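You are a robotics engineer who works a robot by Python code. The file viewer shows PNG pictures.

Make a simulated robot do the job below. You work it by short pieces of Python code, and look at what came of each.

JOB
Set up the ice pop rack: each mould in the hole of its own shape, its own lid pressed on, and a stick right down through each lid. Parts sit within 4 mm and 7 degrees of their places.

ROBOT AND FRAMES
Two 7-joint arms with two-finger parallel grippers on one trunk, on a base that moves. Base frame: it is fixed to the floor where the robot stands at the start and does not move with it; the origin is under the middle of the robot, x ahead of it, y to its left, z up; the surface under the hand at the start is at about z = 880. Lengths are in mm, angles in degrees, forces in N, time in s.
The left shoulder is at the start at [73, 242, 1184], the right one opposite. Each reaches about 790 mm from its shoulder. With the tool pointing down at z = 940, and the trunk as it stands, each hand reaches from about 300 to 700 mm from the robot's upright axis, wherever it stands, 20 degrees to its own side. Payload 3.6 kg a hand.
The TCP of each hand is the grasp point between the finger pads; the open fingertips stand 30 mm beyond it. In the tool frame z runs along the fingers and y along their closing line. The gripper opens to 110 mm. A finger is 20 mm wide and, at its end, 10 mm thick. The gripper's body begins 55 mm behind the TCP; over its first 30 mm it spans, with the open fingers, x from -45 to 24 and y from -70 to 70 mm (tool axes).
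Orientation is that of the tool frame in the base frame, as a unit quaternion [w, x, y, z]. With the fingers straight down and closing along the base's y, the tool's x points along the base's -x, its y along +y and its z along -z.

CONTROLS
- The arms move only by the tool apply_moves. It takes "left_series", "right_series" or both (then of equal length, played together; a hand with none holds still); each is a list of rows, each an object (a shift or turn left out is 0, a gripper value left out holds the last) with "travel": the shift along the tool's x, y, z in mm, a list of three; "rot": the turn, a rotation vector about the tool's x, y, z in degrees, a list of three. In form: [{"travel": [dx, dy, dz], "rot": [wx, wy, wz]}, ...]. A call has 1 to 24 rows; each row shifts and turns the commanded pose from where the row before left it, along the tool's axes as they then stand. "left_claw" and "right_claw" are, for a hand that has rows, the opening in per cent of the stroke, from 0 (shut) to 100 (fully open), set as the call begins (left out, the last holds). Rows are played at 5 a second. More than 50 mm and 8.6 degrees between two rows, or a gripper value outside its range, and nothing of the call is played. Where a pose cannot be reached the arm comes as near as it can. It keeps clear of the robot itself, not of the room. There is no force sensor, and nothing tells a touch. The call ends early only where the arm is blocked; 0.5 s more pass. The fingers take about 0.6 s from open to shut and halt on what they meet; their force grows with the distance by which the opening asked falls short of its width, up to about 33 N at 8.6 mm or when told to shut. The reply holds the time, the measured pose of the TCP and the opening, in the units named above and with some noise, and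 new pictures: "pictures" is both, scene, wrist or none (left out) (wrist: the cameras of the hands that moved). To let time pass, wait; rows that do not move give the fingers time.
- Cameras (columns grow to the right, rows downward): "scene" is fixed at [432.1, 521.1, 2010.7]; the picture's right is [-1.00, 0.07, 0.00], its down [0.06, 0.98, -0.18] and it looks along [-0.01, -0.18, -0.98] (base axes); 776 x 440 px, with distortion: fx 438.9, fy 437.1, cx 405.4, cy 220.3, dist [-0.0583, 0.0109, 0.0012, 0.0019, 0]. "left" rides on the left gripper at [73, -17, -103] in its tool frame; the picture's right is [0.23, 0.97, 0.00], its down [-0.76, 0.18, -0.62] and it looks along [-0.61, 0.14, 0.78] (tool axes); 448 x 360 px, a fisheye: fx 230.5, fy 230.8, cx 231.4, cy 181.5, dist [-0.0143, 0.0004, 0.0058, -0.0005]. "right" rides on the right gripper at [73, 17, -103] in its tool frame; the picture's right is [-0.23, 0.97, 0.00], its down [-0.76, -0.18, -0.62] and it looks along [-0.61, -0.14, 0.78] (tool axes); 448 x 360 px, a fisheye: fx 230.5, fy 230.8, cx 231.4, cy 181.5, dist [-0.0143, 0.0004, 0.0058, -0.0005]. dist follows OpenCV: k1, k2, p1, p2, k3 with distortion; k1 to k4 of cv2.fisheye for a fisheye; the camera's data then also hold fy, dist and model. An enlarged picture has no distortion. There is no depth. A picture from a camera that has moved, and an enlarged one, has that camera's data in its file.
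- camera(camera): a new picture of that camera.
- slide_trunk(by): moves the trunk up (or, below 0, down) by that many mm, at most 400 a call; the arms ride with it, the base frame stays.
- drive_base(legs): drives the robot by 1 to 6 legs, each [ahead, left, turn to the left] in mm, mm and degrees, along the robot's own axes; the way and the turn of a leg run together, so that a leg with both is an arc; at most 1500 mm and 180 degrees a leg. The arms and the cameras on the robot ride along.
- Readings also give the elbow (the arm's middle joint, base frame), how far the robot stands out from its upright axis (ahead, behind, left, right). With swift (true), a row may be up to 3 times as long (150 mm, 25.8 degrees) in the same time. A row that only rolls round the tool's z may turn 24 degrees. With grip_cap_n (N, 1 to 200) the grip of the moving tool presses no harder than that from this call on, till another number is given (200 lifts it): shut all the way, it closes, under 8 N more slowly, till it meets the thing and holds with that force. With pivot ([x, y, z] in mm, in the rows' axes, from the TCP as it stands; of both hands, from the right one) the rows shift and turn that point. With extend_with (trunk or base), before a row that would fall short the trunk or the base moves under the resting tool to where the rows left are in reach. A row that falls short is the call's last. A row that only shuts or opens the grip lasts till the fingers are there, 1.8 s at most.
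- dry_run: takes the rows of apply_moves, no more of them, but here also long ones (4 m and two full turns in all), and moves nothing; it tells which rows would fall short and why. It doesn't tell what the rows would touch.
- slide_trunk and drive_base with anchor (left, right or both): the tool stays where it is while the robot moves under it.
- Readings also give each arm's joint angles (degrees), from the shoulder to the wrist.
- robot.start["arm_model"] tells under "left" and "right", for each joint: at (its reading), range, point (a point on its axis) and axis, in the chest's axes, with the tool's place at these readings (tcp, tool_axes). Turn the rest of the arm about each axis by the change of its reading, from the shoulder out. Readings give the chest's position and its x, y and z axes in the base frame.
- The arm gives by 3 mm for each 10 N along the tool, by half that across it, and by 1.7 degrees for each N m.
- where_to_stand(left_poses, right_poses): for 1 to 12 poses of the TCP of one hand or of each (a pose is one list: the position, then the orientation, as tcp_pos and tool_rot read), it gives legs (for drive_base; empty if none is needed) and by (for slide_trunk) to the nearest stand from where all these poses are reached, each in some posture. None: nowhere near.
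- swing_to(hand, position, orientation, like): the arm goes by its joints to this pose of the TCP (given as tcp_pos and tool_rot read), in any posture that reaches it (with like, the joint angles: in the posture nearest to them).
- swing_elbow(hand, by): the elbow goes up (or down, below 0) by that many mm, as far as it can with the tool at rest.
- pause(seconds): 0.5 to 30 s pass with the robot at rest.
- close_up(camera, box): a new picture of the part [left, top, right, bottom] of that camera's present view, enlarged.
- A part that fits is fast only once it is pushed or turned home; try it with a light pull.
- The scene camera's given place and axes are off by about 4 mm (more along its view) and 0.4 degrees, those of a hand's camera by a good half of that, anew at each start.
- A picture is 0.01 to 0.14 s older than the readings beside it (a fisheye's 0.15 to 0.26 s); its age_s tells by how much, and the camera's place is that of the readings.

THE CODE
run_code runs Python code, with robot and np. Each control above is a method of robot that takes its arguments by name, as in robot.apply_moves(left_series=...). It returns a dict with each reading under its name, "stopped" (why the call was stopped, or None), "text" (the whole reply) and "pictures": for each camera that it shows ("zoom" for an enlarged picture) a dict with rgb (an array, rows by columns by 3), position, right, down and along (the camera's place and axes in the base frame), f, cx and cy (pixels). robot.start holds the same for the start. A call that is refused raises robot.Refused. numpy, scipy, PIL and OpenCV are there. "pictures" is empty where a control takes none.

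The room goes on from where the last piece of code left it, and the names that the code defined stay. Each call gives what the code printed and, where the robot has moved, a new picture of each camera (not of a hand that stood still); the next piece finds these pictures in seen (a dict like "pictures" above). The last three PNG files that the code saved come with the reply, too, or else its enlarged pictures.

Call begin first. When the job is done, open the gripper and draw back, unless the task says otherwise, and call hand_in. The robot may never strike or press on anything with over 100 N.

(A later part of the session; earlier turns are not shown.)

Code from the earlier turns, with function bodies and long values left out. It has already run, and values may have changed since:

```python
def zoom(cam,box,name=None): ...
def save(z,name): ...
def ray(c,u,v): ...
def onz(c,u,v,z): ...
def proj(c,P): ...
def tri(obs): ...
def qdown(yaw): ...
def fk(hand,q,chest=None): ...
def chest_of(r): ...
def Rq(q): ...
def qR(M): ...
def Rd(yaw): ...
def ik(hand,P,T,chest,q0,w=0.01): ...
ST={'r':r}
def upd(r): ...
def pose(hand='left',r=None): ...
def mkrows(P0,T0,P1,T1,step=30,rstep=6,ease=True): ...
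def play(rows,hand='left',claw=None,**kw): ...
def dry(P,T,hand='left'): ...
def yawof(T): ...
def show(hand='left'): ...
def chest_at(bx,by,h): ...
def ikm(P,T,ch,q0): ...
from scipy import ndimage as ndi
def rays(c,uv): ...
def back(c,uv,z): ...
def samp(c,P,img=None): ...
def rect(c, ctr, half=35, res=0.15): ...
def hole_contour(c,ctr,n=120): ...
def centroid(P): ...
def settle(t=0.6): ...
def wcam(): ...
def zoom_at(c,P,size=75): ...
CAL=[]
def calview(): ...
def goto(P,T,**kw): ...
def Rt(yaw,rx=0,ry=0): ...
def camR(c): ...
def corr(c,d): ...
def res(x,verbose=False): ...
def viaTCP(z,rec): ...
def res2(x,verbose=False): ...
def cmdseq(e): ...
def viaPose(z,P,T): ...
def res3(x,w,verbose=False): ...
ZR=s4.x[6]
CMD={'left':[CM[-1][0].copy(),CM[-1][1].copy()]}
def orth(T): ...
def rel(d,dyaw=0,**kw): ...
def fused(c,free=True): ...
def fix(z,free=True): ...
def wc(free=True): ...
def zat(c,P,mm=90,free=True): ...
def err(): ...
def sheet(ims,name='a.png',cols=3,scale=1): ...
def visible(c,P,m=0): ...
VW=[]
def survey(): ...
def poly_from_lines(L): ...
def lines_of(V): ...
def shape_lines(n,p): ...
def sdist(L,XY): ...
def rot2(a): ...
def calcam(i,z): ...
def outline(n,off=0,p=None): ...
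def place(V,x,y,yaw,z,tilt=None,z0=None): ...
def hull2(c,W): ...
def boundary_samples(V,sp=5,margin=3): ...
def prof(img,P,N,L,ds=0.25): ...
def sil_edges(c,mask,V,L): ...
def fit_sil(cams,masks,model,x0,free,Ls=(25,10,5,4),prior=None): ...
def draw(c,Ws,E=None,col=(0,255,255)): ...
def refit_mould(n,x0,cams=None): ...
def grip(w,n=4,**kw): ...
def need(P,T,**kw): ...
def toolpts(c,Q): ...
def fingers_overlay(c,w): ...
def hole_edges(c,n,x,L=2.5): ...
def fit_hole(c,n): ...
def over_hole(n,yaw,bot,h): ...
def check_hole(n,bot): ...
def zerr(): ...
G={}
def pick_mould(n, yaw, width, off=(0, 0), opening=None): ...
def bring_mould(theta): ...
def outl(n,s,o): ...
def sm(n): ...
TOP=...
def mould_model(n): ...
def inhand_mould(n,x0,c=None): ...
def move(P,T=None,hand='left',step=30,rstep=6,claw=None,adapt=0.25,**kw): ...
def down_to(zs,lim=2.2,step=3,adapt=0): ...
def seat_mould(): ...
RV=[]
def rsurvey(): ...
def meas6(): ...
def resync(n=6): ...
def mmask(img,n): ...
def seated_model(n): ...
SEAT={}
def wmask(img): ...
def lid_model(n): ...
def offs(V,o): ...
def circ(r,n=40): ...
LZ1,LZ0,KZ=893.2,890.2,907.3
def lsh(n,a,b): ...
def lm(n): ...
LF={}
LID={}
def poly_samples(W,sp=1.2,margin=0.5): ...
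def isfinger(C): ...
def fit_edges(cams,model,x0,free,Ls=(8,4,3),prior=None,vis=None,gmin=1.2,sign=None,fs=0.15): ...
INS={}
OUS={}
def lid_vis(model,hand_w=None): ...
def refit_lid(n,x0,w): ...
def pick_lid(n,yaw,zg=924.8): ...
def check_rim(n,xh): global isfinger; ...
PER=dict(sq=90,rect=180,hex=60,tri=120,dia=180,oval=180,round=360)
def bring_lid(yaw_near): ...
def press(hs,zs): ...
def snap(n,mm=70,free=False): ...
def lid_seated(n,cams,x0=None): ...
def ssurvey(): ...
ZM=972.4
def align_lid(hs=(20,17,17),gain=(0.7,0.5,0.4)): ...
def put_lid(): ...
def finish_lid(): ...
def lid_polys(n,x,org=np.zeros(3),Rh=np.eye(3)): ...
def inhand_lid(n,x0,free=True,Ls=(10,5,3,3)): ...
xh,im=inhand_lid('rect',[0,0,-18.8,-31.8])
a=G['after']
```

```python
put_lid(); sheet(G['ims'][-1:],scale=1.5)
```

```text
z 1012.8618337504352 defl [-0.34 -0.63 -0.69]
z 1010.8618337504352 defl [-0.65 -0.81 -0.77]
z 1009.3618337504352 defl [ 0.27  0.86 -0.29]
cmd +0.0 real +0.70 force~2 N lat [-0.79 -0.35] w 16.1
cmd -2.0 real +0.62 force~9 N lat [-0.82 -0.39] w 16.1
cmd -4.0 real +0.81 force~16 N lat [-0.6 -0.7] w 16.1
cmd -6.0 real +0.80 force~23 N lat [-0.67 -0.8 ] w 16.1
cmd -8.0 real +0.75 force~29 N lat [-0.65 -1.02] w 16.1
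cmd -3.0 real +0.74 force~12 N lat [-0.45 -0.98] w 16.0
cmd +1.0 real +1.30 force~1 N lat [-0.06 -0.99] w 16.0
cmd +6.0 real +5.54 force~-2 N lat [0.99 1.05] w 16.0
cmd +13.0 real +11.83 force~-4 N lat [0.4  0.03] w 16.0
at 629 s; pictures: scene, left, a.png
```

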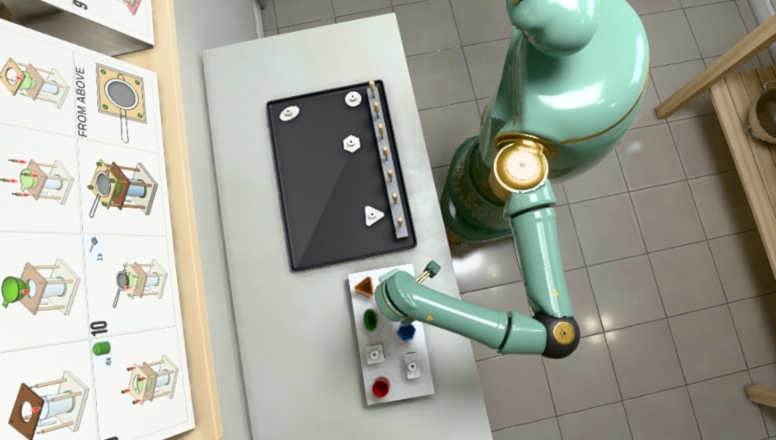

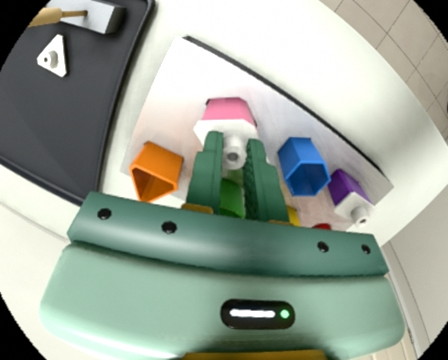

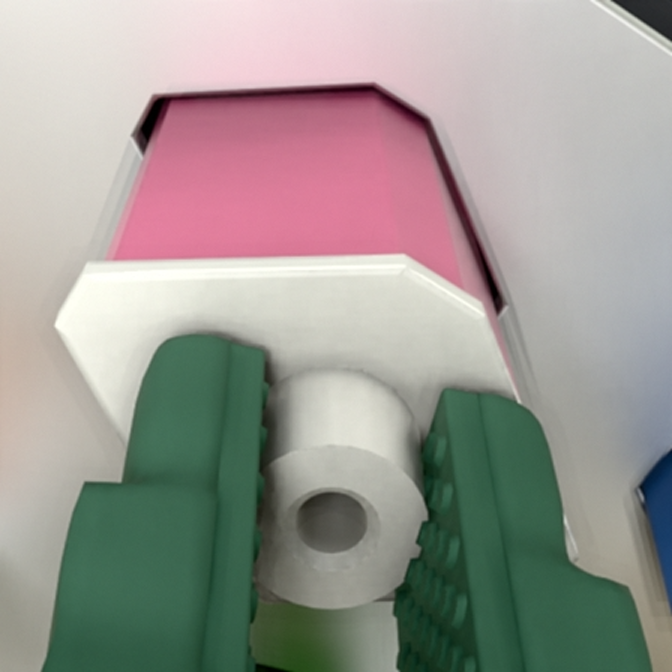

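```python
def elbow_up(zmin=1150):
    ez=ST['r']['left_elbow'][2]
    if ez<zmin-5: upd(robot.swing_elbow(hand='left',by=float(zmin-ez))); print('elbow',ez,'->',ST['r']['left_elbow'],ST['r']['left_joint angles'])
def pick_lid(n,yaw,zg=924.8,ez=1160):
    x=LF[n][:3].copy()
    need(np.r_[x[:2],1055],yaw,claw=34/1.1); elbow_up(ez+20); need(np.r_[x[:2],985],yaw,step=15); elbow_up(ez); need(np.r_[x[:2],946],yaw,step=8)
    x1,im=refit_lid(n,x,34); err()
    if np.linalg.norm(x1[:2]-x[:2])>3 or abs(x1[2]-x[2])>3: save(im,'a.png'); raise RuntimeError('refit differs')
    x=0.3*x+0.7*x1
    need(np.r_[x[:2],zg],yaw,step=5); e=zerr(); print('defl',e)
    if e[2]>2.5: raise RuntimeError('contact on the way down')
    grip(21); grip(0,5); err(); dz=LZ1-wc()['P'][2]
    rel([0,0,6],step=3); rel([0,0,25],step=10)
    xh,im2=inhand_lid(n,[0,0,x[2]-yaw,dz]); G.update(n=n,xh=xh,ims=[im,im2])
    rel([0,0,1055-CMD['left'][0][2]],step=15)
finish_lid(); a=G['after']; need([520,400,1055],0)
pick_lid('tri',2); bring_lid(-54); align_lid(); sheet([a]+G['ims'],cols=3)
```

```text
cmd +7.0 real +5.77 force~-4 N lat [ 0.74 -0.83] w 16.0
cmd +3.0 real +2.31 force~-2 N lat [-0.92 -0.27] w 16.0
cmd +0.0 real +0.54 force~2 N lat [0.82 0.09] w 16.0
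cmd -3.0 real +0.43 force~11 N lat [0.64 0.06] w 16.0
cmd +1.0 real +0.08 force~-3 N lat [0.09 0.44] w 16.0
elbow 1168.6 -> [365.4, 541.4, 1178.6] [94.2, 80.0, -70.6, 127.3, 144.3, -128.0, 115.5]
refit lid tri [498.61 292.83 -58.86] d [-0.87 -0.95  0.16] res 0.04 158
cmd [499.48 293.56 945.89] yaw 2.00 err [-0.28 -0.86  0.01] [-0.    0.11 -0.05] w 33.9 q [77.2, 80.9, -75.1, 128.4, 116.6, -105.2, 102.0] elz 1155.6
defl [ 0.18 -0.19 -0.38]
cmd [498.93 293.05 924.67] yaw 2.00 err [ 0.47  0.75 -0.47] [-0.    0.11 -0.05] w 16.9 q [74.2, 80.4, -76.2, 127.6, 111.9, -101.4, 100.3] elz 1152.0
inhand lid tri [  0.51  -0.01 -61.26 -31.33  -0.13  -2.42   0.53] res 0.03 82
cmd [ 520.97  479.11 1031.68] yaw -53.72 err [-1.47  0.39  0.52] [ 0.05 -0.15  0.24] w 16.9 q [95.5, 102.7, -77.5, 111.4, 135.4, -121.1, 16.8] elz 1180.2
rim tri [520.98 477.9    4.96] vs SEAT [-0.44 -0.89 -0.06] n 75 res 0.03 need [ 0.21 -0.64] dyaw -0.16 fused-cmd [-0.53 -0.15  0.17]
rim tri [522.   479.65   7.29] vs SEAT [0.58 0.86 2.27] n 38 res 0.19 need [1.08 1.73] dyaw 2.53 fused-cmd [-0.6  -0.15 -0.54]
rim tri [522.21 478.95   6.77] vs SEAT [0.79 0.16 1.76] n 36 res 0.16 need [ 0.59 -0.7 ] dyaw 0.58 fused-cmd [-0.41  0.7  -0.34]
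rim tri [521.83 478.44   5.  ] vs SEAT [ 0.41 -0.35 -0.02] n 50 res 0.02 need [-0.49 -0.47] dyaw -1.24 fused-cmd [0.07 0.2  0.16]
ideal [521.79 478.99] sd [0.5  0.71] yaw -52.739662288824505
at 667 s; pictures: scene, left, a.png
```

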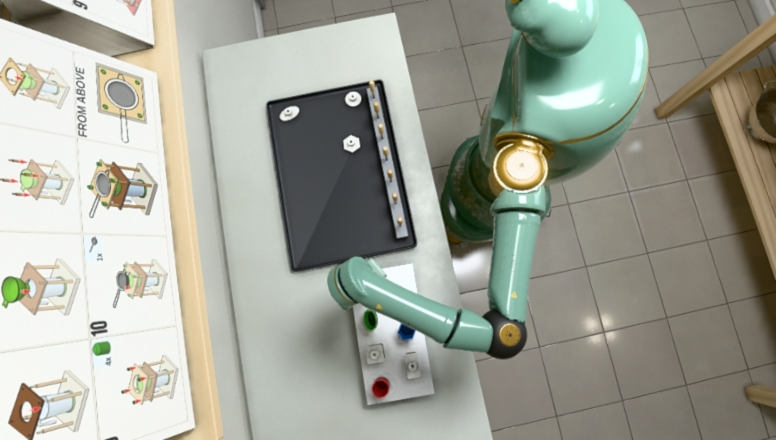

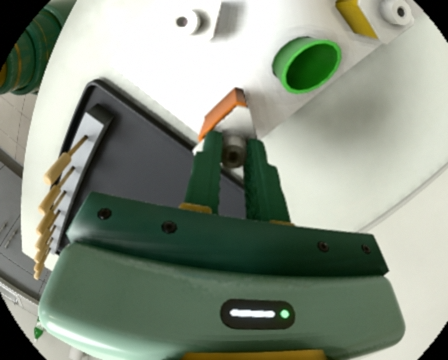

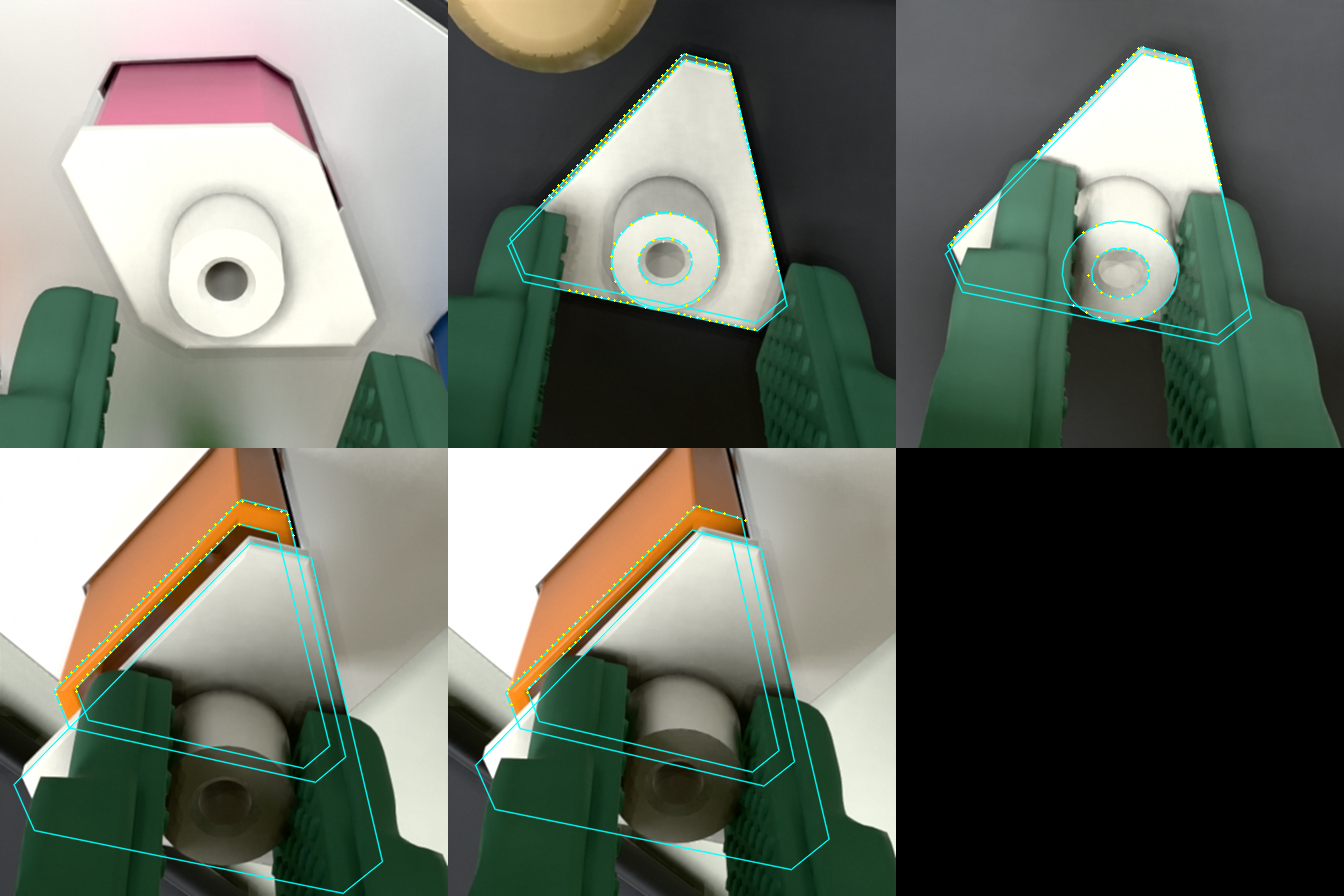

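```python
def toolrect(z,dz,half=32,res=0.1):
    s_=np.arange(-half,half,res); X,Y=np.meshgrid(-s_,-s_,indexing='ij'); Rh=z['T']@Rd(0).T
    return np.nan_to_num(samp(z,z['P']+np.stack([X,Y,np.full_like(X,dz)],-1)@Rh.T)).astype(np.uint8)
z0=G['zin']; c=wc(); z1=zat(c,c['P']-[0,0,29],70)
A,B=toolrect(z0,-31.3),toolrect(z1,-31.3)
sheet([A,B,np.stack([A[...,1],B[...,1],B[...,1]],-1)])
```

```text
at 667 s; pictures: a.png
```

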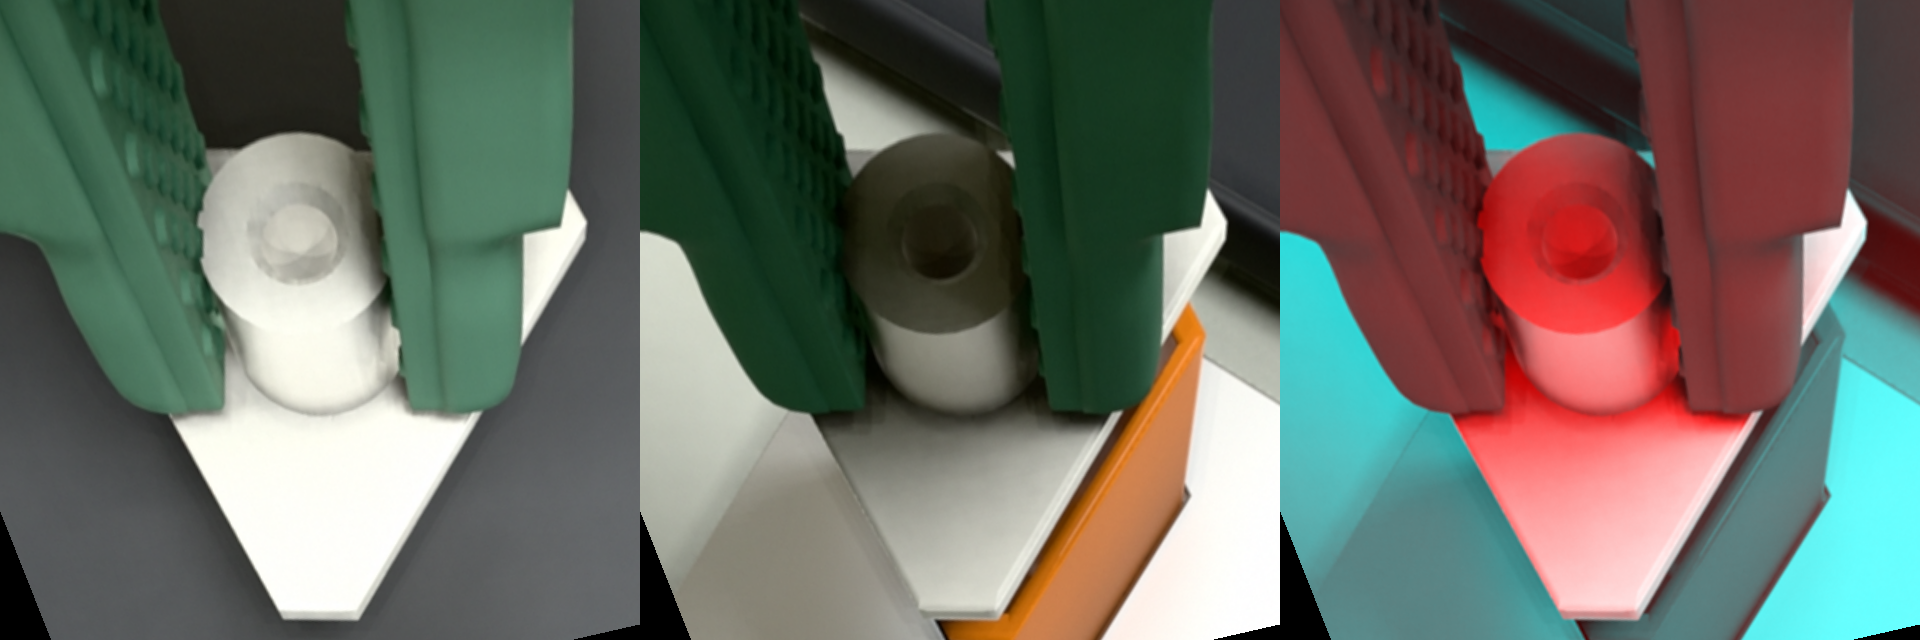

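```python
LID['tri']=LID['tri']/(1+.53/20)
z=G['zin']; Rh=z['T']@Rd(0).T; mod=lambda x:lid_polys('tri',x,z['P'],Rh)
for fr in ([0,1,2],[0,1,2,6],[0,1,2,3]):
    x,e,E=fit_edges([z],mod,[0,0,-61.2,-31.33,0,0,0],fr,Ls=(6,4,3),vis=lid_vis(mod,17),sign=[-1,-1,0,0]); print(fr,x,e)
    if fr==[0,1,2,6]: xk=x
LID['tri']=LID['tri']*(1+xk[6]/20); G['xh']=xk[:6]
def check_rim(n,xh):
    settle(); c=wc(); z=zat(c,np.r_[SEAT[n][:2],ZM+5],70); Rh=z['T']@Rd(0).T
    Lp=lid_polys(n,xh,z['P'],Rh); eqL=hull2(z,np.vstack(Lp[:2]))[1]
    mod=lambda x:[place(TOP[n]*OUS[n],x[0],x[1],x[2],x[3]),place(TOP[n]*INS[n],x[0],x[1],x[2],x[3])]
    def vis(c,k,P3,p,N,x): return ((p@eqL[:,:2].T+eqL[:,2]).max(1)>9)
    x0=np.r_[SEAT[n][:3],ZM]; best=None
    global isfinger; old=isfinger
    if n=='oval': isfinger=lambda C:old(C)&(C[...,2]>C[...,0]+8)
    try:
        for dx,dy in ((0,0),(.7,.7),(-.7,.7),(.7,-.7),(-.7,-.7)):
            x,e,E=fit_edges([z],mod,x0+[dx,dy,0,0],[0,1] if n=='round' else [0,1,2],Ls=(6,4,3),vis=vis,sign=[0,1],prior=np.array([.1,.1,.7,1]))
            sc=(e+0.03)/len(E[0])**1.5
            if best is None or sc<best[0]: best=(sc,x,e,E)
    finally: isfinger=old
    _,x,e,E=best
    B=z['P']+Rh@np.array([xh[0],xh[1],xh[3]]); th=yawof(z['T'])+xh[2]; per=PER[n]
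    d=x[:2]-B[:2]; dth=0 if n=='round' else (x[2]-th+per/2)%per-per/2
    print('rim',n,x[:3],'vs SEAT',x[:3]-x0[:3],'n',len(E[0]),'res %.2f'%e,'need',d,'dyaw %.2f'%dth,'ideal',CMD['left'][0][:2]+d)
    return d,dth,draw(z,mod(x)+Lp[:1],E[0])
rel([-0.5,-0.5,10],-1.1,step=4,adapt=0); G['d'],G['dth'],im=check_rim('tri',G['xh']); G['ims']=[im]; align_lid(hs=(24,21,19)); sheet(G['ims'],scale=1.5)
```

```text
[0, 1, 2] [ -0.54   0.04 -60.77 -31.33   0.     0.     0.  ] 0.0391150510659332
[0, 1, 2, 6] [ -0.25   0.04 -60.75 -31.33   0.     0.     0.19] 0.0209060918543542
[0, 1, 2, 3] [ -1.08  -0.18 -60.75 -29.71   0.     0.     0.  ] 0.03666628314348839
rim tri [521.45 478.54   5.03] vs SEAT [ 0.03 -0.25  0.02] n 82 res 0.03 need [-0.17 -0.64] dyaw -0.72 ideal [521.24 477.97]
rim tri [521.48 478.     4.93] vs SEAT [ 0.06 -0.79 -0.09] n 79 res 0.03 need [ 0.48 -0.67] dyaw -0.23 ideal [521.72 477.29]
rim tri [521.59 478.45   5.07] vs SEAT [ 0.18 -0.34  0.05] n 68 res 0.02 need [0.53 0.42] dyaw 0.23 ideal [522.02 478.05]
rim tri [521.66 479.19   5.17] vs SEAT [0.24 0.41 0.15] n 37 res 0.02 need [0.76 1.  ] dyaw 0.30 ideal [522.42 478.77]
ideal [521.85 478.02] sd [0.43 0.52] yaw -54.21086879713183
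at 672 s; pictures: scene, a.png
```

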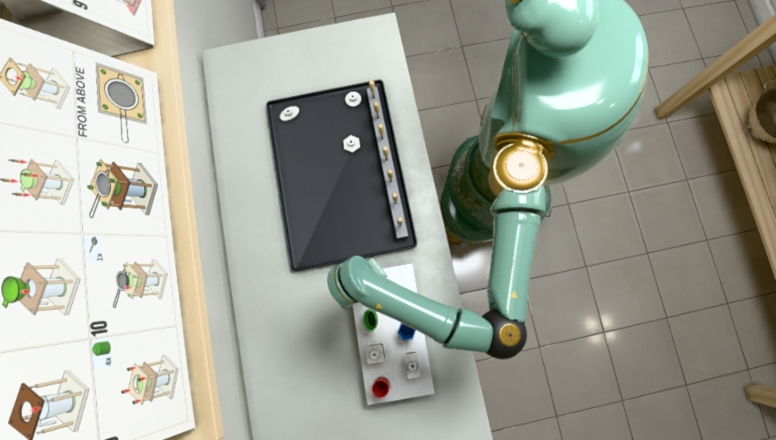

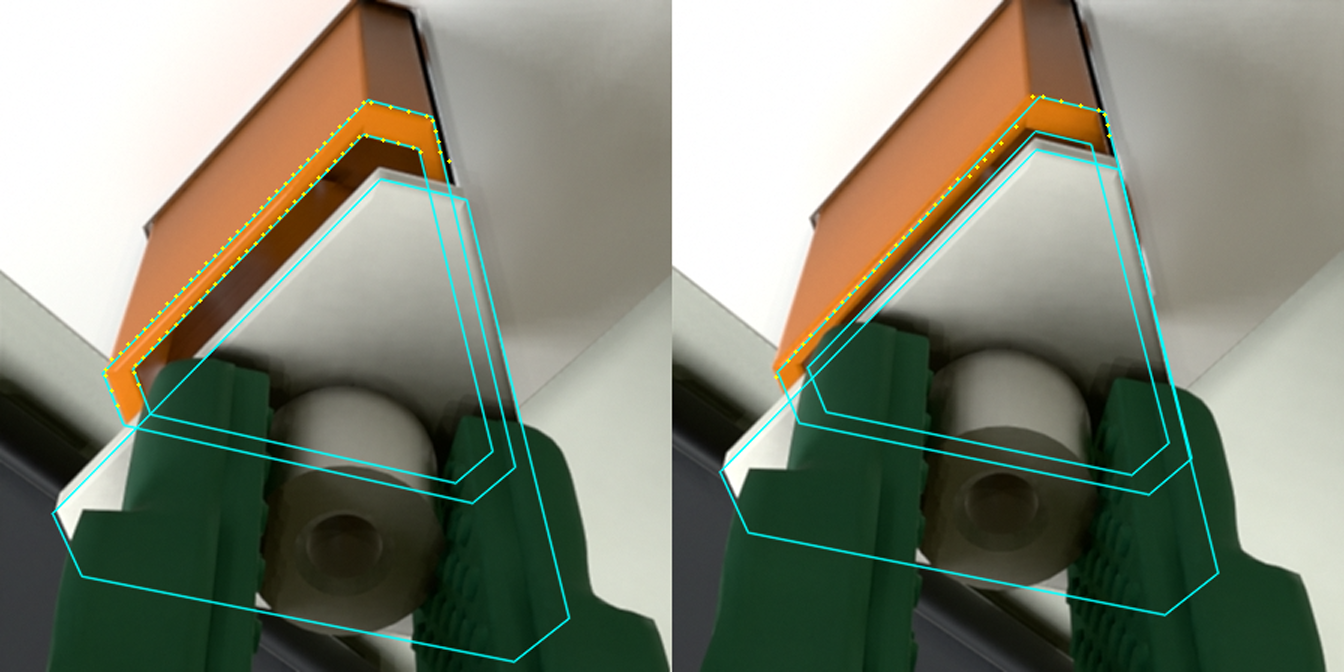

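```python
def inhand_lid(n,x0,free=True,Ls=(10,5,3,3)):
    settle(); c=wc(free); Rh=c['T']@Rd(0).T; x0=np.r_[x0,0,0,0][:7]
    z=zat(c,c['P']+Rh@np.array([x0[0],x0[1],x0[3]+2]),70,free); mod=lambda x:lid_polys(n,x,z['P'],Rh); G['zin']=z
    x,e,E=fit_edges([z],mod,x0,[0,1,6] if n=='round' else [0,1,2,6],Ls=Ls,vis=lid_vis(mod,17),sign=[-1,-1,0,0] if free else None,prior=np.array([.05,.05,.05,1.0,.3,.3,.1]))
    print('inhand lid',n,x,'res %.2f'%e,len(E[0])); LID[n]=LID[n]*(1+x[6]/20); return x[:6],draw(z,lid_polys(n,x[:6],z['P'],Rh),E[0])
G['xy']=np.array([521.66,477.85]); G['yaw']=-54.25; put_lid(); sheet(G['ims'][-1:],scale=1.5)
```

```text
z 1012.7265263543839 defl [ 0.04  0.24 -0.46]
z 1010.7265263543839 defl [-1.04 -0.35 -0.05]
z 1009.2265263543839 defl [-0.26  1.37  0.15]
cmd +0.0 real +1.77 force~6 N lat [-0.42 -0.69] w 16.9
cmd -2.0 real +1.67 force~12 N lat [-0.26 -0.77] w 16.9
cmd -4.0 real +1.75 force~19 N lat [-0.42 -0.58] w 16.9
cmd -6.0 real +2.15 force~27 N lat [-0.56 -0.94] w 16.9
cmd -8.0 real +2.14 force~34 N lat [-0.37 -0.99] w 16.9
cmd -3.0 real +2.13 force~17 N lat [-0.2  -0.91] w 16.9
cmd +1.0 real +1.73 force~2 N lat [-0.17 -0.39] w 16.9
cmd +6.0 real +5.69 force~-1 N lat [0.57 0.95] w 16.9
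cmd +13.0 real +13.25 force~1 N lat [-0.12  0.23] w 16.9
at 686 s; pictures: scene, left, a.png
```

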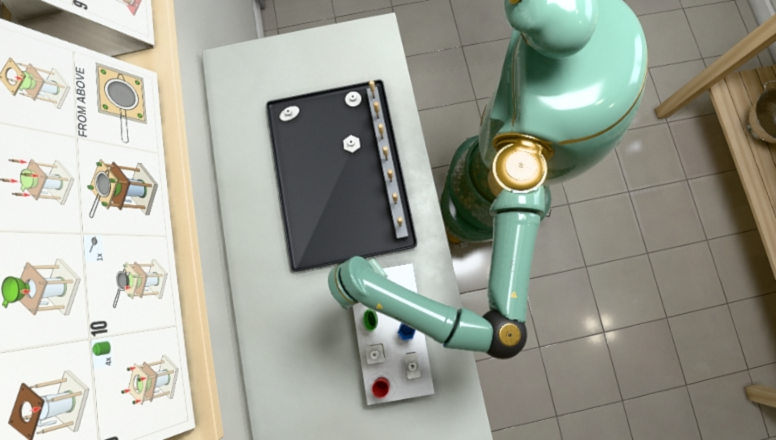

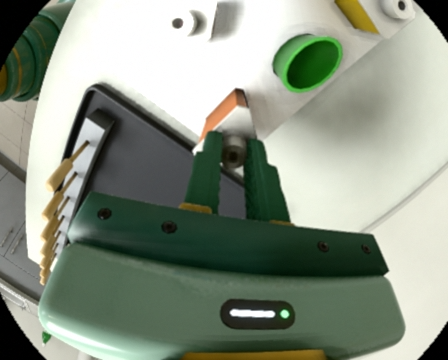

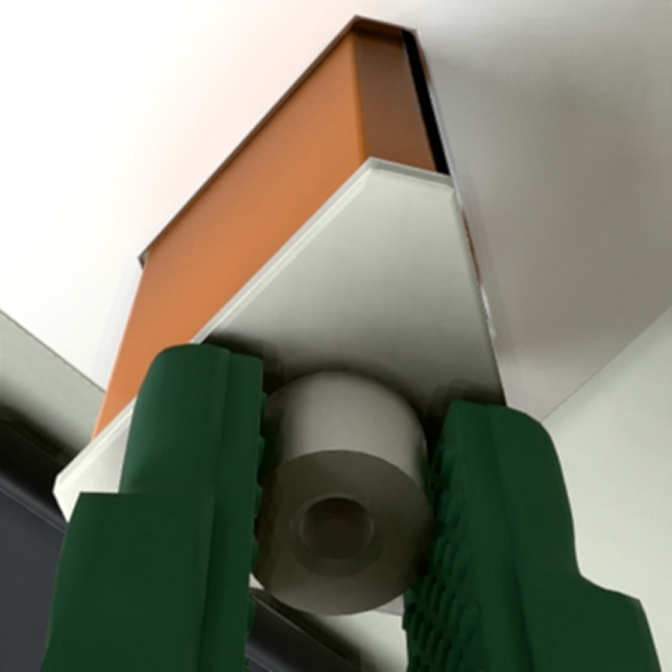

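```python
def align_lid(hs=(25,22,20)):
    n,xh=G['n'],G['xh']; ideal=[CMD['left'][0][:2]+G['d']]; dths=[yawof(CMD['left'][1])+G['dth']]
    for h in hs:
        move(np.r_[np.mean(ideal,0),G['zs']+h],float(np.mean(dths)),step=4,adapt=0)
        d,dth,im=check_rim(n,xh); ideal.append(CMD['left'][0][:2]+d); dths.append(yawof(CMD['left'][1])+dth)
    G['ims'].append(im); G['xy']=np.mean(ideal,0); G['yaw']=float(np.median(dths)); print('ideal',G['xy'],'sd',np.std(ideal,0),'yaw',G['yaw'])
def bring_lid(yaw_near):
    n,xh=G['n'],G['xh']; per=PER[n]
    yaw=yaw_near if n=='round' else yaw_near+(SEAT[n][2]-xh[2]-yaw_near+per/2)%per-per/2
    xy=SEAT[n][:2]-rot2(yaw)@xh[:2]; G['zs']=ZM+3-xh[3]
    P=CMD['left'][0]; need([P[0],P[1],1058],yawof(CMD['left'][1]))
    need(np.r_[xy,1058],yaw); need(np.r_[xy,G['zs']+29],yaw,step=8); err()
    d,dth,im=check_rim(n,xh); G.update(d=d,dth=dth); G['ims'].append(im)
finish_lid(); a=G['after']; need([570,300,1058],-10)
pick_lid('hex',-8); need([570,350,1058],0); bring_lid(20); align_lid(); sheet([a]+G['ims'],cols=3)
```

```text
cmd +7.0 real +7.03 force~0 N lat [-0.57 -0.28] w 16.9
cmd +3.0 real +2.82 force~-1 N lat [0.53 0.33] w 16.9
cmd +0.0 real +0.91 force~3 N lat [0.25 0.5 ] w 16.9
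cmd -3.0 real +0.90 force~13 N lat [0.12 0.5 ] w 16.9
cmd +1.0 real +1.81 force~3 N lat [ 0.07 -0.14] w 16.9
elbow 1139.9 -> [488.3, 373.8, 1155.6] [95.1, 41.8, -83.3, 107.3, 126.8, -115.9, 115.7]
refit lid hex [545.02  91.75 -27.21] d [ 0.09 -0.27  0.03] res 0.11 154
cmd [544.68  91.81 946.16] yaw -8.00 err [-0.48 -0.91  1.04] [-0.23  0.02 -0.02] w 33.5 q [89.7, 41.8, -83.6, 107.0, 119.9, -112.2, 113.2] elz 1127.4
defl [-0.23  0.05 -0.19]
cmd [544.92  91.84 924.74] yaw -8.00 err [ 1.08 -0.04  0.46] [-0.22  0.13 -0.02] w 15.7 q [86.8, 41.5, -83.7, 106.2, 116.2, -110.1, 111.5] elz 1121.3
inhand lid hex [ -0.25   0.08 -19.54 -31.82   0.     0.     0.14] res 0.13 88
cmd [ 432.15  588.36 1035.92] yaw 25.21 err [ 1.05  0.14 -0.82] [ 0.39 -0.15 -0.26] w 15.7 q [106.2, 122.2, -81.8, 110.2, 139.2, -131.5, 80.6] elz 1155.9
rim hex [431.46 588.11   5.7 ] vs SEAT [-0.18 -0.21  0.03] n 76 res 0.08 need [-0.98 -0.25] dyaw 0.16 ideal [431.18 588.11]
rim hex [431.68 587.85   5.55] vs SEAT [ 0.03 -0.47 -0.12] n 60 res 0.06 need [ 0.29 -0.2 ] dyaw -0.26 ideal [431.47 587.92]
rim hex [431.69 587.86   5.5 ] vs SEAT [ 0.05 -0.46 -0.18] n 59 res 0.05 need [-0.19 -0.17] dyaw -0.25 ideal [431.13 587.84]
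rim hex [431.7  588.14   5.69] vs SEAT [ 0.05 -0.18  0.01] n 41 res 0.03 need [0.39 0.5 ] dyaw -0.02 ideal [431.65 588.46]
ideal [431.36 588.08] sd [0.21 0.24] yaw 25.130137605809033
at 729 s; pictures: scene, left, a.png
```

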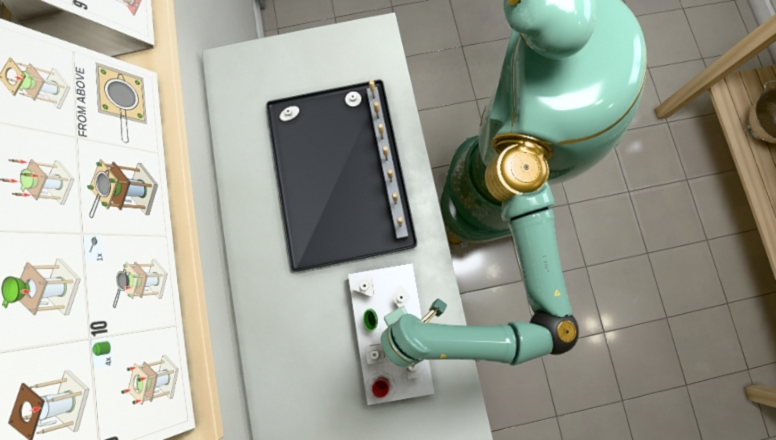

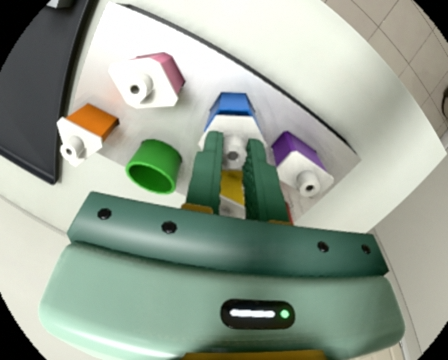

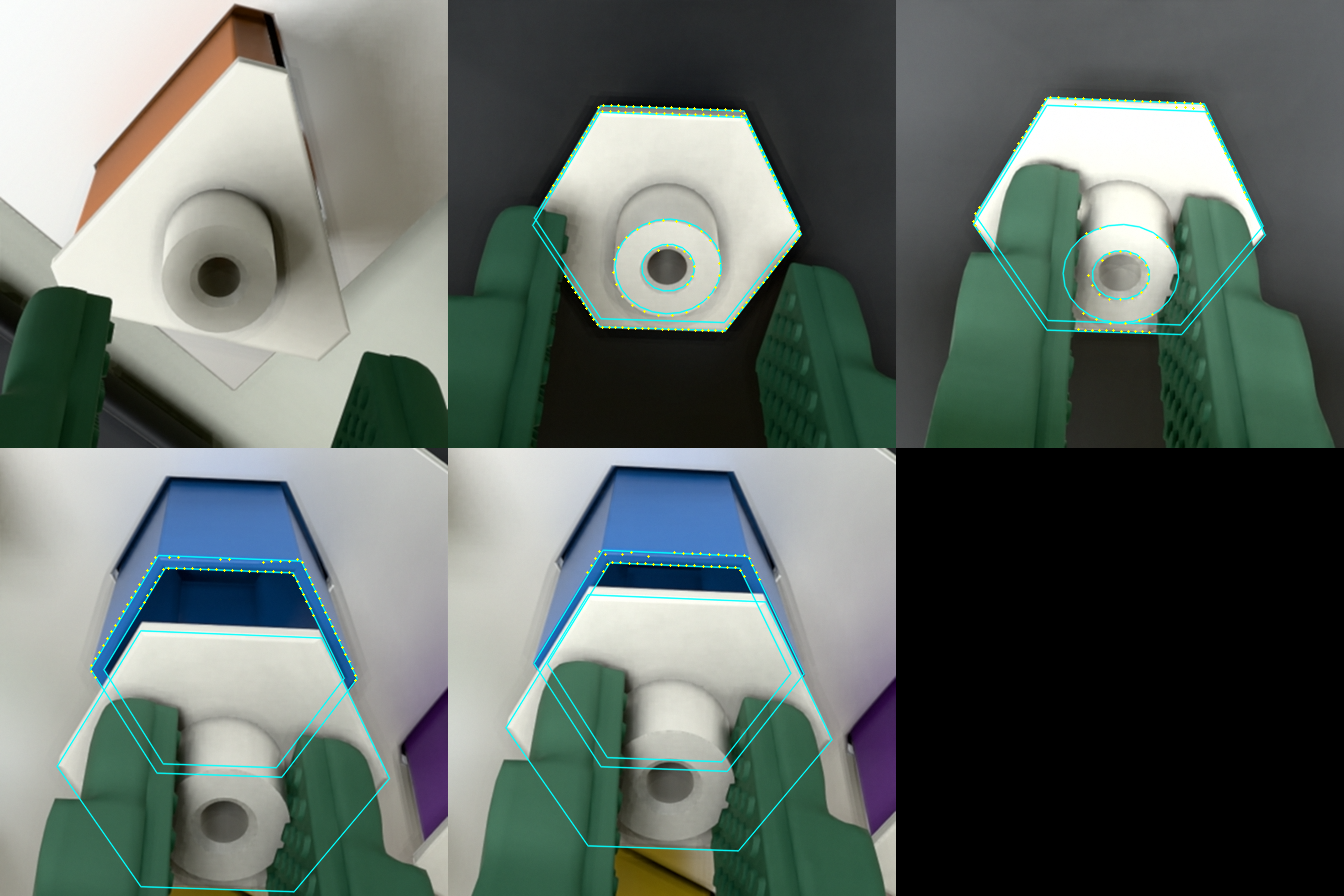

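```python
put_lid(); sheet(G['ims'][-1:],scale=1.5)
```

```text
z 1013.2190588891082 defl [ 0.94  0.28 -0.35]
z 1011.2190588891082 defl [-0.26  0.5  -1.2 ]
z 1009.7190588891082 defl [0.33 0.31 0.03]
cmd +0.0 real +1.14 force~4 N lat [0.69 0.42] w 15.7
cmd -2.0 real +1.06 force~10 N lat [0.71 0.3 ] w 15.7
cmd -4.0 real +0.64 force~15 N lat [0.06 0.13] w 15.7
cmd -6.0 real +1.55 force~25 N lat [ 0.16 -0.45] w 15.7
cmd -8.0 real +1.56 force~32 N lat [ 0.31 -0.26] w 15.7
cmd -3.0 real +1.66 force~16 N lat [ 0.8 -0.3] w 15.6
cmd +1.0 real +1.83 force~3 N lat [ 0.91 -0.38] w 15.6
cmd +6.0 real +5.34 force~-2 N lat [ 0.8  -0.83] w 15.6
cmd +13.0 real +12.11 force~-3 N lat [ 0.94 -0.45] w 15.6
at 741 s; pictures: scene, left, a.png
```

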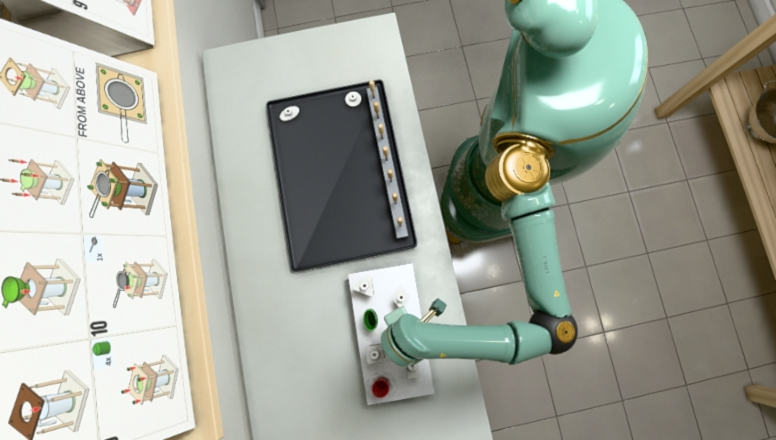

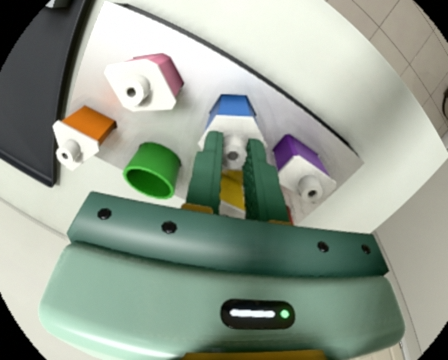

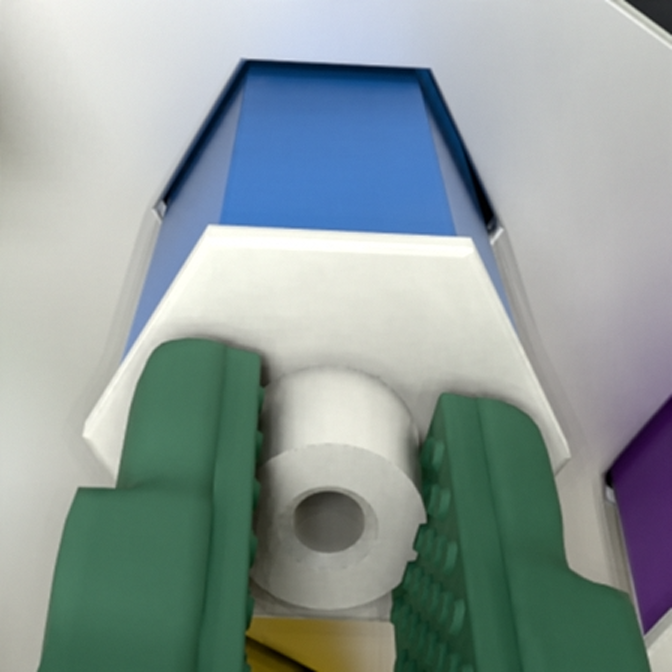

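```python
finish_lid(); a=G['after']; need([570,300,1058],0); need([570,100,1058],0)
pick_lid('round',0); need([570,100,1058],0); need([570,350,1058],0); bring_lid(5); align_lid(); sheet([a]+G['ims'],cols=3)
```

```text
cmd +7.0 real +6.55 force~-2 N lat [ 0.46 -0.59] w 15.6
cmd +3.0 real +4.03 force~3 N lat [ 0.72 -0.18] w 15.6
cmd +0.0 real +1.12 force~4 N lat [0.24 0.37] w 15.6
cmd -3.0 real +1.29 force~14 N lat [ 0.25 -0.04] w 15.6
cmd +1.0 real +1.35 force~1 N lat [0.93 0.31] w 15.6
elbow 1132.4 -> [501.0, 247.4, 1159.9] [97.0, 18.3, -85.8, 87.9, 125.5, -114.4, 127.1]
refit lid round [533.69 -39.39   0.  ] d [-1.39 -0.5   0.  ] res 0.09 121
cmd [535.05 -39.21 946.2 ] yaw -0.00 err [-0.65 -0.49  0.5 ] [0.   0.   0.11] w 33.8 q [92.4, 18.2, -86.4, 87.3, 119.5, -111.1, 124.8] elz 1136.3
defl [-0.15  0.01 -0.36]
cmd [534.06 -39.24 924.68] yaw -0.00 err [-0.06  0.14  0.82] [0.   0.11 0.11] w 16.8 q [89.9, 18.1, -86.9, 87.0, 116.3, -109.1, 123.7] elz 1118.3
inhand lid round [  0.48   0.07   0.   -31.97   0.     0.     0.24] res 0.19 71
cmd [ 500.6   712.08 1036.13] yaw 5.00 err [ 1.   -0.58 -0.23] [-0.12  0.11  0.04] w 16.8 q [111.4, 105.0, -84.8, 67.6, 128.7, -132.0, 34.3] elz 1160.1
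rim round [500.75 711.38   5.3 ] vs SEAT [ 0.04 -1.06  0.  ] n 50 res 0.07 need [-0.85 -0.45] dyaw 0.00 ideal [499.75 711.63]
rim round [500.18 711.61   5.3 ] vs SEAT [-0.53 -0.82  0.  ] n 44 res 0.07 need [0.11 0.53] dyaw 0.00 ideal [499.86 712.16]
rim round [500.07 711.97   5.3 ] vs SEAT [-0.64 -0.46  0.  ] n 41 res 0.07 need [ 0.46 -0.3 ] dyaw 0.00 ideal [500.27 711.6 ]
rim round [500.39 711.79   5.3 ] vs SEAT [-0.32 -0.64  0.  ] n 40 res 0.07 need [ 0.16 -0.17] dyaw 0.00 ideal [500.12 711.63]
ideal [500.   711.76] sd [0.2  0.24] yaw 4.999999999999998
at 789 s; pictures: scene, left, a.png
```

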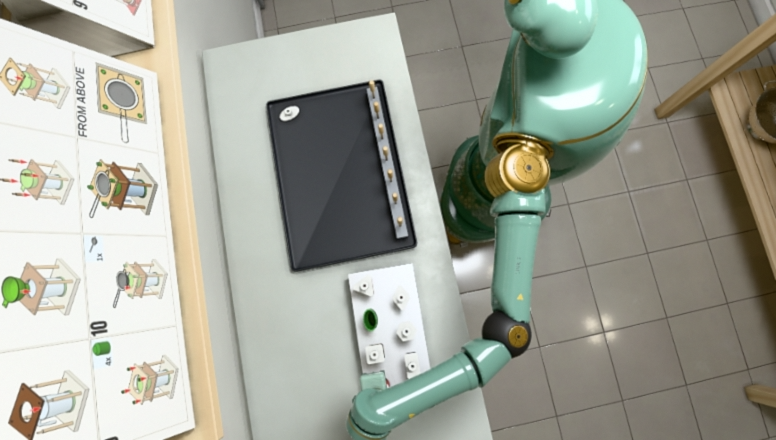

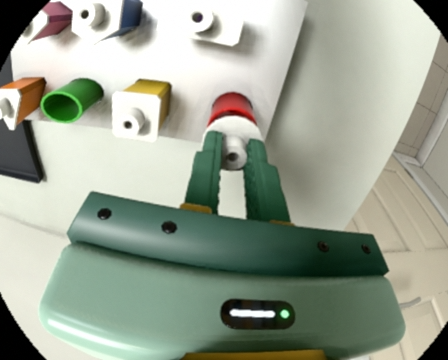

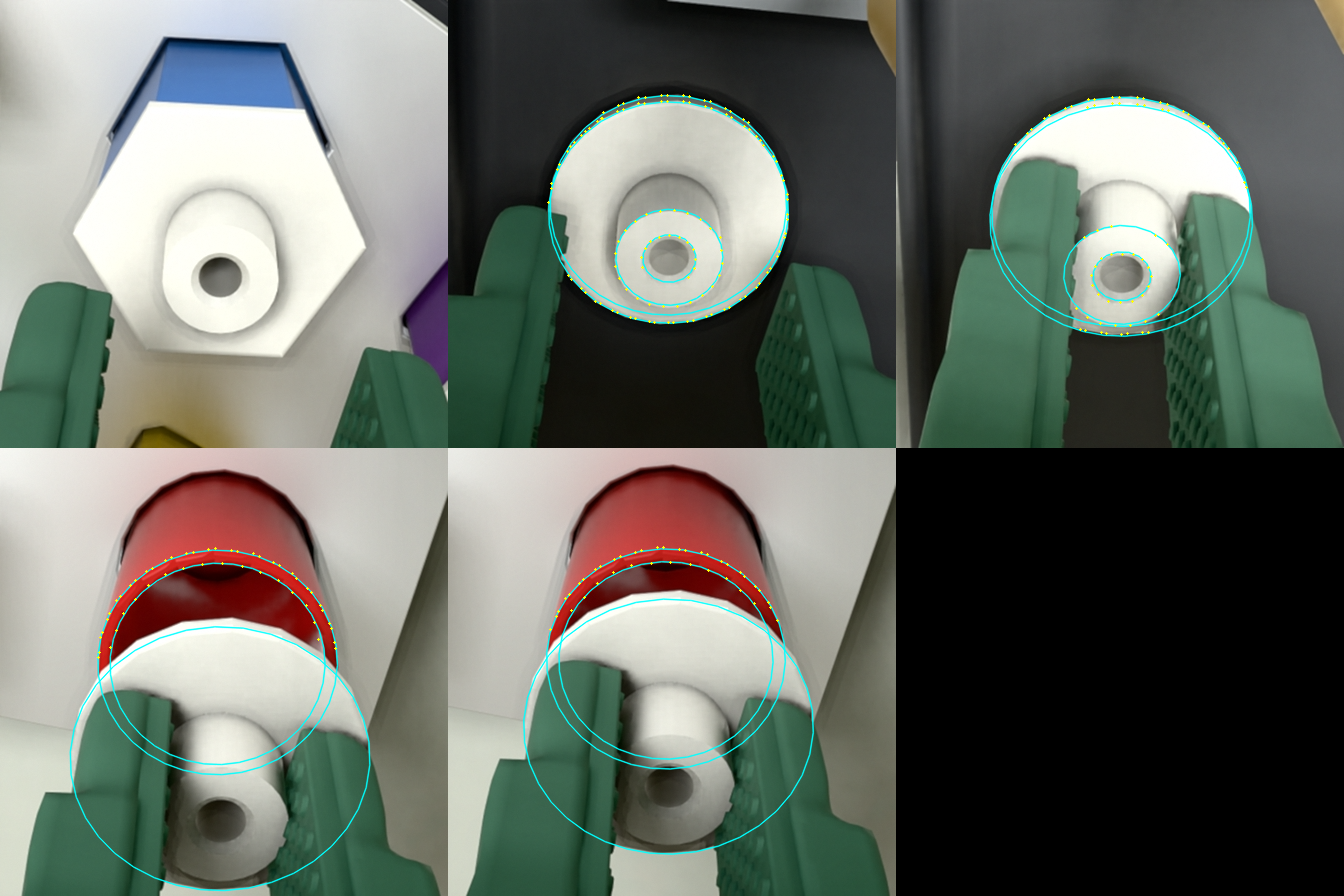

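```python
def harmonics(pts,ctr):
    d=pts-ctr; a=np.arctan2(d[:,1],d[:,0]); r_=np.hypot(*d.T); out=[]
    for N in (14,16,18,20,24):
        A=np.c_[np.ones_like(a),np.cos(a),np.sin(a),np.cos(2*a),np.sin(2*a),np.cos(N*a),np.sin(N*a)]
        co=np.linalg.lstsq(A,r_,rcond=None)[0]; out.append((N,round(float(np.hypot(*co[-2:])),3),round(float(np.degrees(np.arctan2(co[-1],co[-2]))/N),1)))
    return out
def ring(z,ctr,zz,r0,a0=0,a1=360,L=1.2):
    a=np.radians(np.arange(a0,a1,1.5)); rr=np.arange(r0-L,r0+L,0.03)
    X=np.stack([ctr[0]+np.outer(np.cos(a),rr),ctr[1]+np.outer(np.sin(a),rr),np.full((len(a),len(rr)),zz)],-1)
    C=ndi.gaussian_filter1d(samp(z,X),4,axis=1); g=np.linalg.norm(np.gradient(C,axis=1),axis=2); k=np.argmax(np.nan_to_num(g),1)
    return X[np.arange(len(a)),k,:2]
for i,rec in enumerate(CAL):
    if 'round' in rec['obs']:
        z,uv=rec['obs']['round']; W=back(calcam(i,z),uv,ZR); print('hole',harmonics(W[:,:2],centroid(W)[0]))
for v in RV[:3]:
    print('mould',harmonics(ring(v['round'],SEAT['round'][:2],ZM,17.9),SEAT['round'][:2]))
print('lid on tray',harmonics(ring(VW[6]['Lround'],LF['round'][:2],LZ1,21.4),LF['round'][:2]))
z=G['zin']; B=z['P']+z['T']@Rd(0).T@G['xh'][[0,1,3]]
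print('lid in hand',harmonics(ring(z,B[:2],B[2]-3,21.5,130,240),B[:2]),yawof(z['T']))
```

```text
hole [(14, 0.176, 7.5), (16, 0.115, -0.9), (18, 0.108, -7.0), (20, 0.056, -3.9), (24, 0.02, -2.5)]
hole [(14, 0.027, -7.3), (16, 0.02, 9.7), (18, 0.022, -9.2), (20, 0.094, -3.5), (24, 0.008, -1.0)]
hole [(14, 0.022, 12.3), (16, 0.016, 7.0), (18, 0.012, -9.9), (20, 0.128, -3.3), (24, 0.008, -1.3)]
hole [(14, 0.015, -0.2), (16, 0.004, -10.7), (18, 0.013, -0.4), (20, 0.096, -3.3), (24, 0.011, -0.2)]
hole [(14, 0.019, 6.3), (16, 0.029, -8.7), (18, 0.018, 0.5), (20, 0.116, -3.6), (24, 0.009, 7.0)]
hole [(14, 0.057, -10.4), (16, 0.011, -1.3), (18, 0.008, 5.6), (20, 0.102, -2.9), (24, 0.025, -6.0)]
mould [(14, 0.021, 1.9), (16, 0.023, 4.6), (18, 0.017, 7.7), (20, 0.072, 1.6), (24, 0.01, -1.3)]
mould [(14, 0.008, -8.2), (16, 0.012, -4.3), (18, 0.025, -1.1), (20, 0.136, 1.0), (24, 0.015, 3.3)]
mould [(14, 0.005, -6.2), (16, 0.004, -3.9), (18, 0.008, 3.2), (20, 0.09, 1.5), (24, 0.003, 0.5)]
lid on tray [(14, 0.002, -2.3), (16, 0.002, -9.6), (18, 0.001, -3.3), (20, 0.109, 8.9), (24, 0.002, 7.1)]
lid in hand [(14, 0.013, -2.7), (16, 0.017, -1.3), (18, 0.045, 9.5), (20, 0.107, 8.9), (24, 0.016, 0.4)] 0.08339300864811114
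at 789 s; pictures: none, as the robot has not moved
```

```python
G['xy']=G['xy']+rot2(5)@G['xh'][:2]-rot2(10.5)@G['xh'][:2]; G['yaw']=10.5
move(np.r_[G['xy'],G['zs']+20],10.5,step=3,rstep=2,adapt=0); d,_,im=check_rim('round',G['xh']); G['xy']=G['xy']+0.3*d
put_lid(); sheet(G['ims'][-1:],scale=1.5)
```

```text
rim round [500.47 711.47   5.3 ] vs SEAT [-0.24 -0.96  0.  ] n 39 res 0.06 need [-0.09 -0.29] dyaw 0.00 ideal [499.92 711.42]
z 1013.369321312031 defl [-0.24  0.53  0.69]
z 1011.369321312031 defl [ 0.36  0.06 -0.2 ]
z 1009.869321312031 defl [ 0.22  0.8  -0.11]
cmd +0.0 real +0.12 force~0 N lat [-0.31  1.17] w 16.8
cmd -2.0 real +0.01 force~7 N lat [-0.31  0.95] w 16.8
cmd -4.0 real +0.35 force~14 N lat [-0.49 -0.23] w 16.8
cmd -6.0 real +0.55 force~22 N lat [-0.25  0.28] w 16.8
cmd -8.0 real +0.88 force~30 N lat [-0.22 -0.58] w 16.8
cmd -3.0 real +0.17 force~11 N lat [-0.03  0.25] w 16.8
cmd +1.0 real +0.56 force~-1 N lat [ 0.36 -0.54] w 16.8
cmd +6.0 real +6.23 force~1 N lat [-0.02 -0.09] w 16.8
cmd +13.0 real +13.31 force~1 N lat [0.71 0.94] w 16.8
at 803 s; pictures: scene, left, a.png
```

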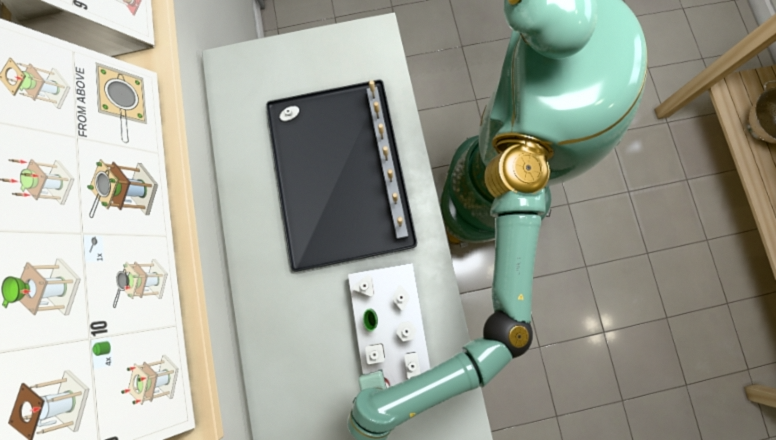

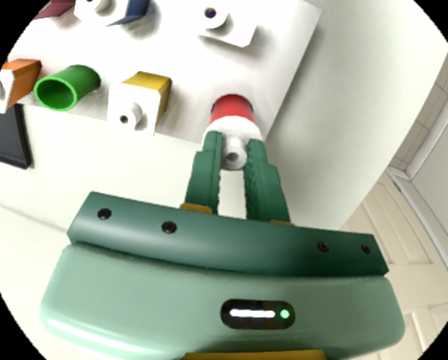

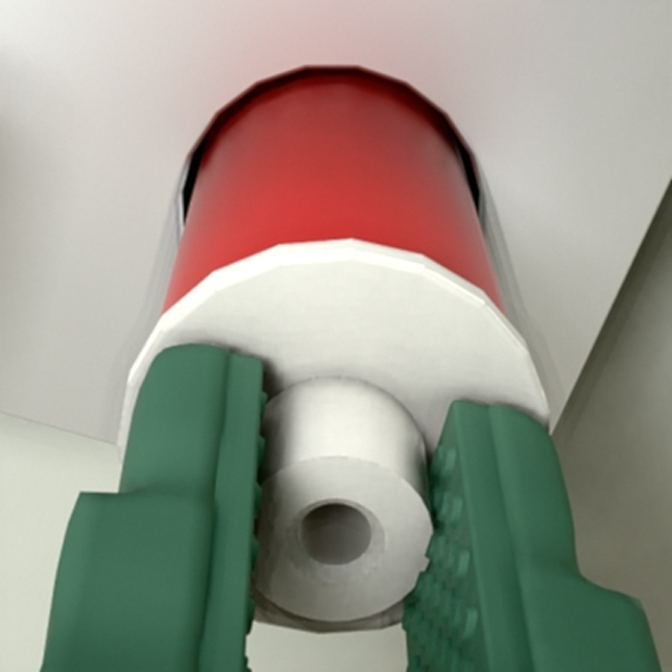

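```python
rel([0,0,0],-4.8,rstep=1.5,adapt=0); finish_lid(); save(G['after'],'a.png')
need([570,300,1058],0); need([650,80,1030],-45); err()
print(dry([712.8,-9.8,985],-45)); print(dry([712.8,-9.8,925],-45))
ch=chest_of(ST['r'])
for z_ in (985,925): print(ik('left',np.array([712.8,-9.8,z_]),Rd(-45),ch,np.array(ST['r']['left_joint angles'])))
```

```text
cmd +7.0 real +7.70 force~2 N lat [-0.39  0.06] w 16.8
cmd +3.0 real +3.51 force~2 N lat [-0.26  0.33] w 16.8
cmd +0.0 real +0.66 force~2 N lat [-0.82  0.36] w 16.8
cmd -3.0 real +0.38 force~11 N lat [-0.61  0.55] w 16.8
cmd +1.0 real +0.96 force~-0 N lat [-0.11  0.13] w 16.8
cmd [ 649.76   79.88 1030.14] yaw -45.00 err [-0.96 -0.28  0.36] [0.04 0.11 0.23] w 32.0 q [94.1, 30.9, -72.4, 76.6, 129.6, -130.5, 66.5] elz 1157.2
every row is in reach
every row is in reach
(array([  97.32,   -0.72,  -78.06,   18.89,  114.98, -112.59,   30.85]), np.float64(0.03690082830320604))
(array([  92.33,   -4.15,  -78.52,   11.46,  109.23, -103.28,   22.51]), np.float64(1.1112966801111663))
at 822 s; pictures: scene, left, a.png
```

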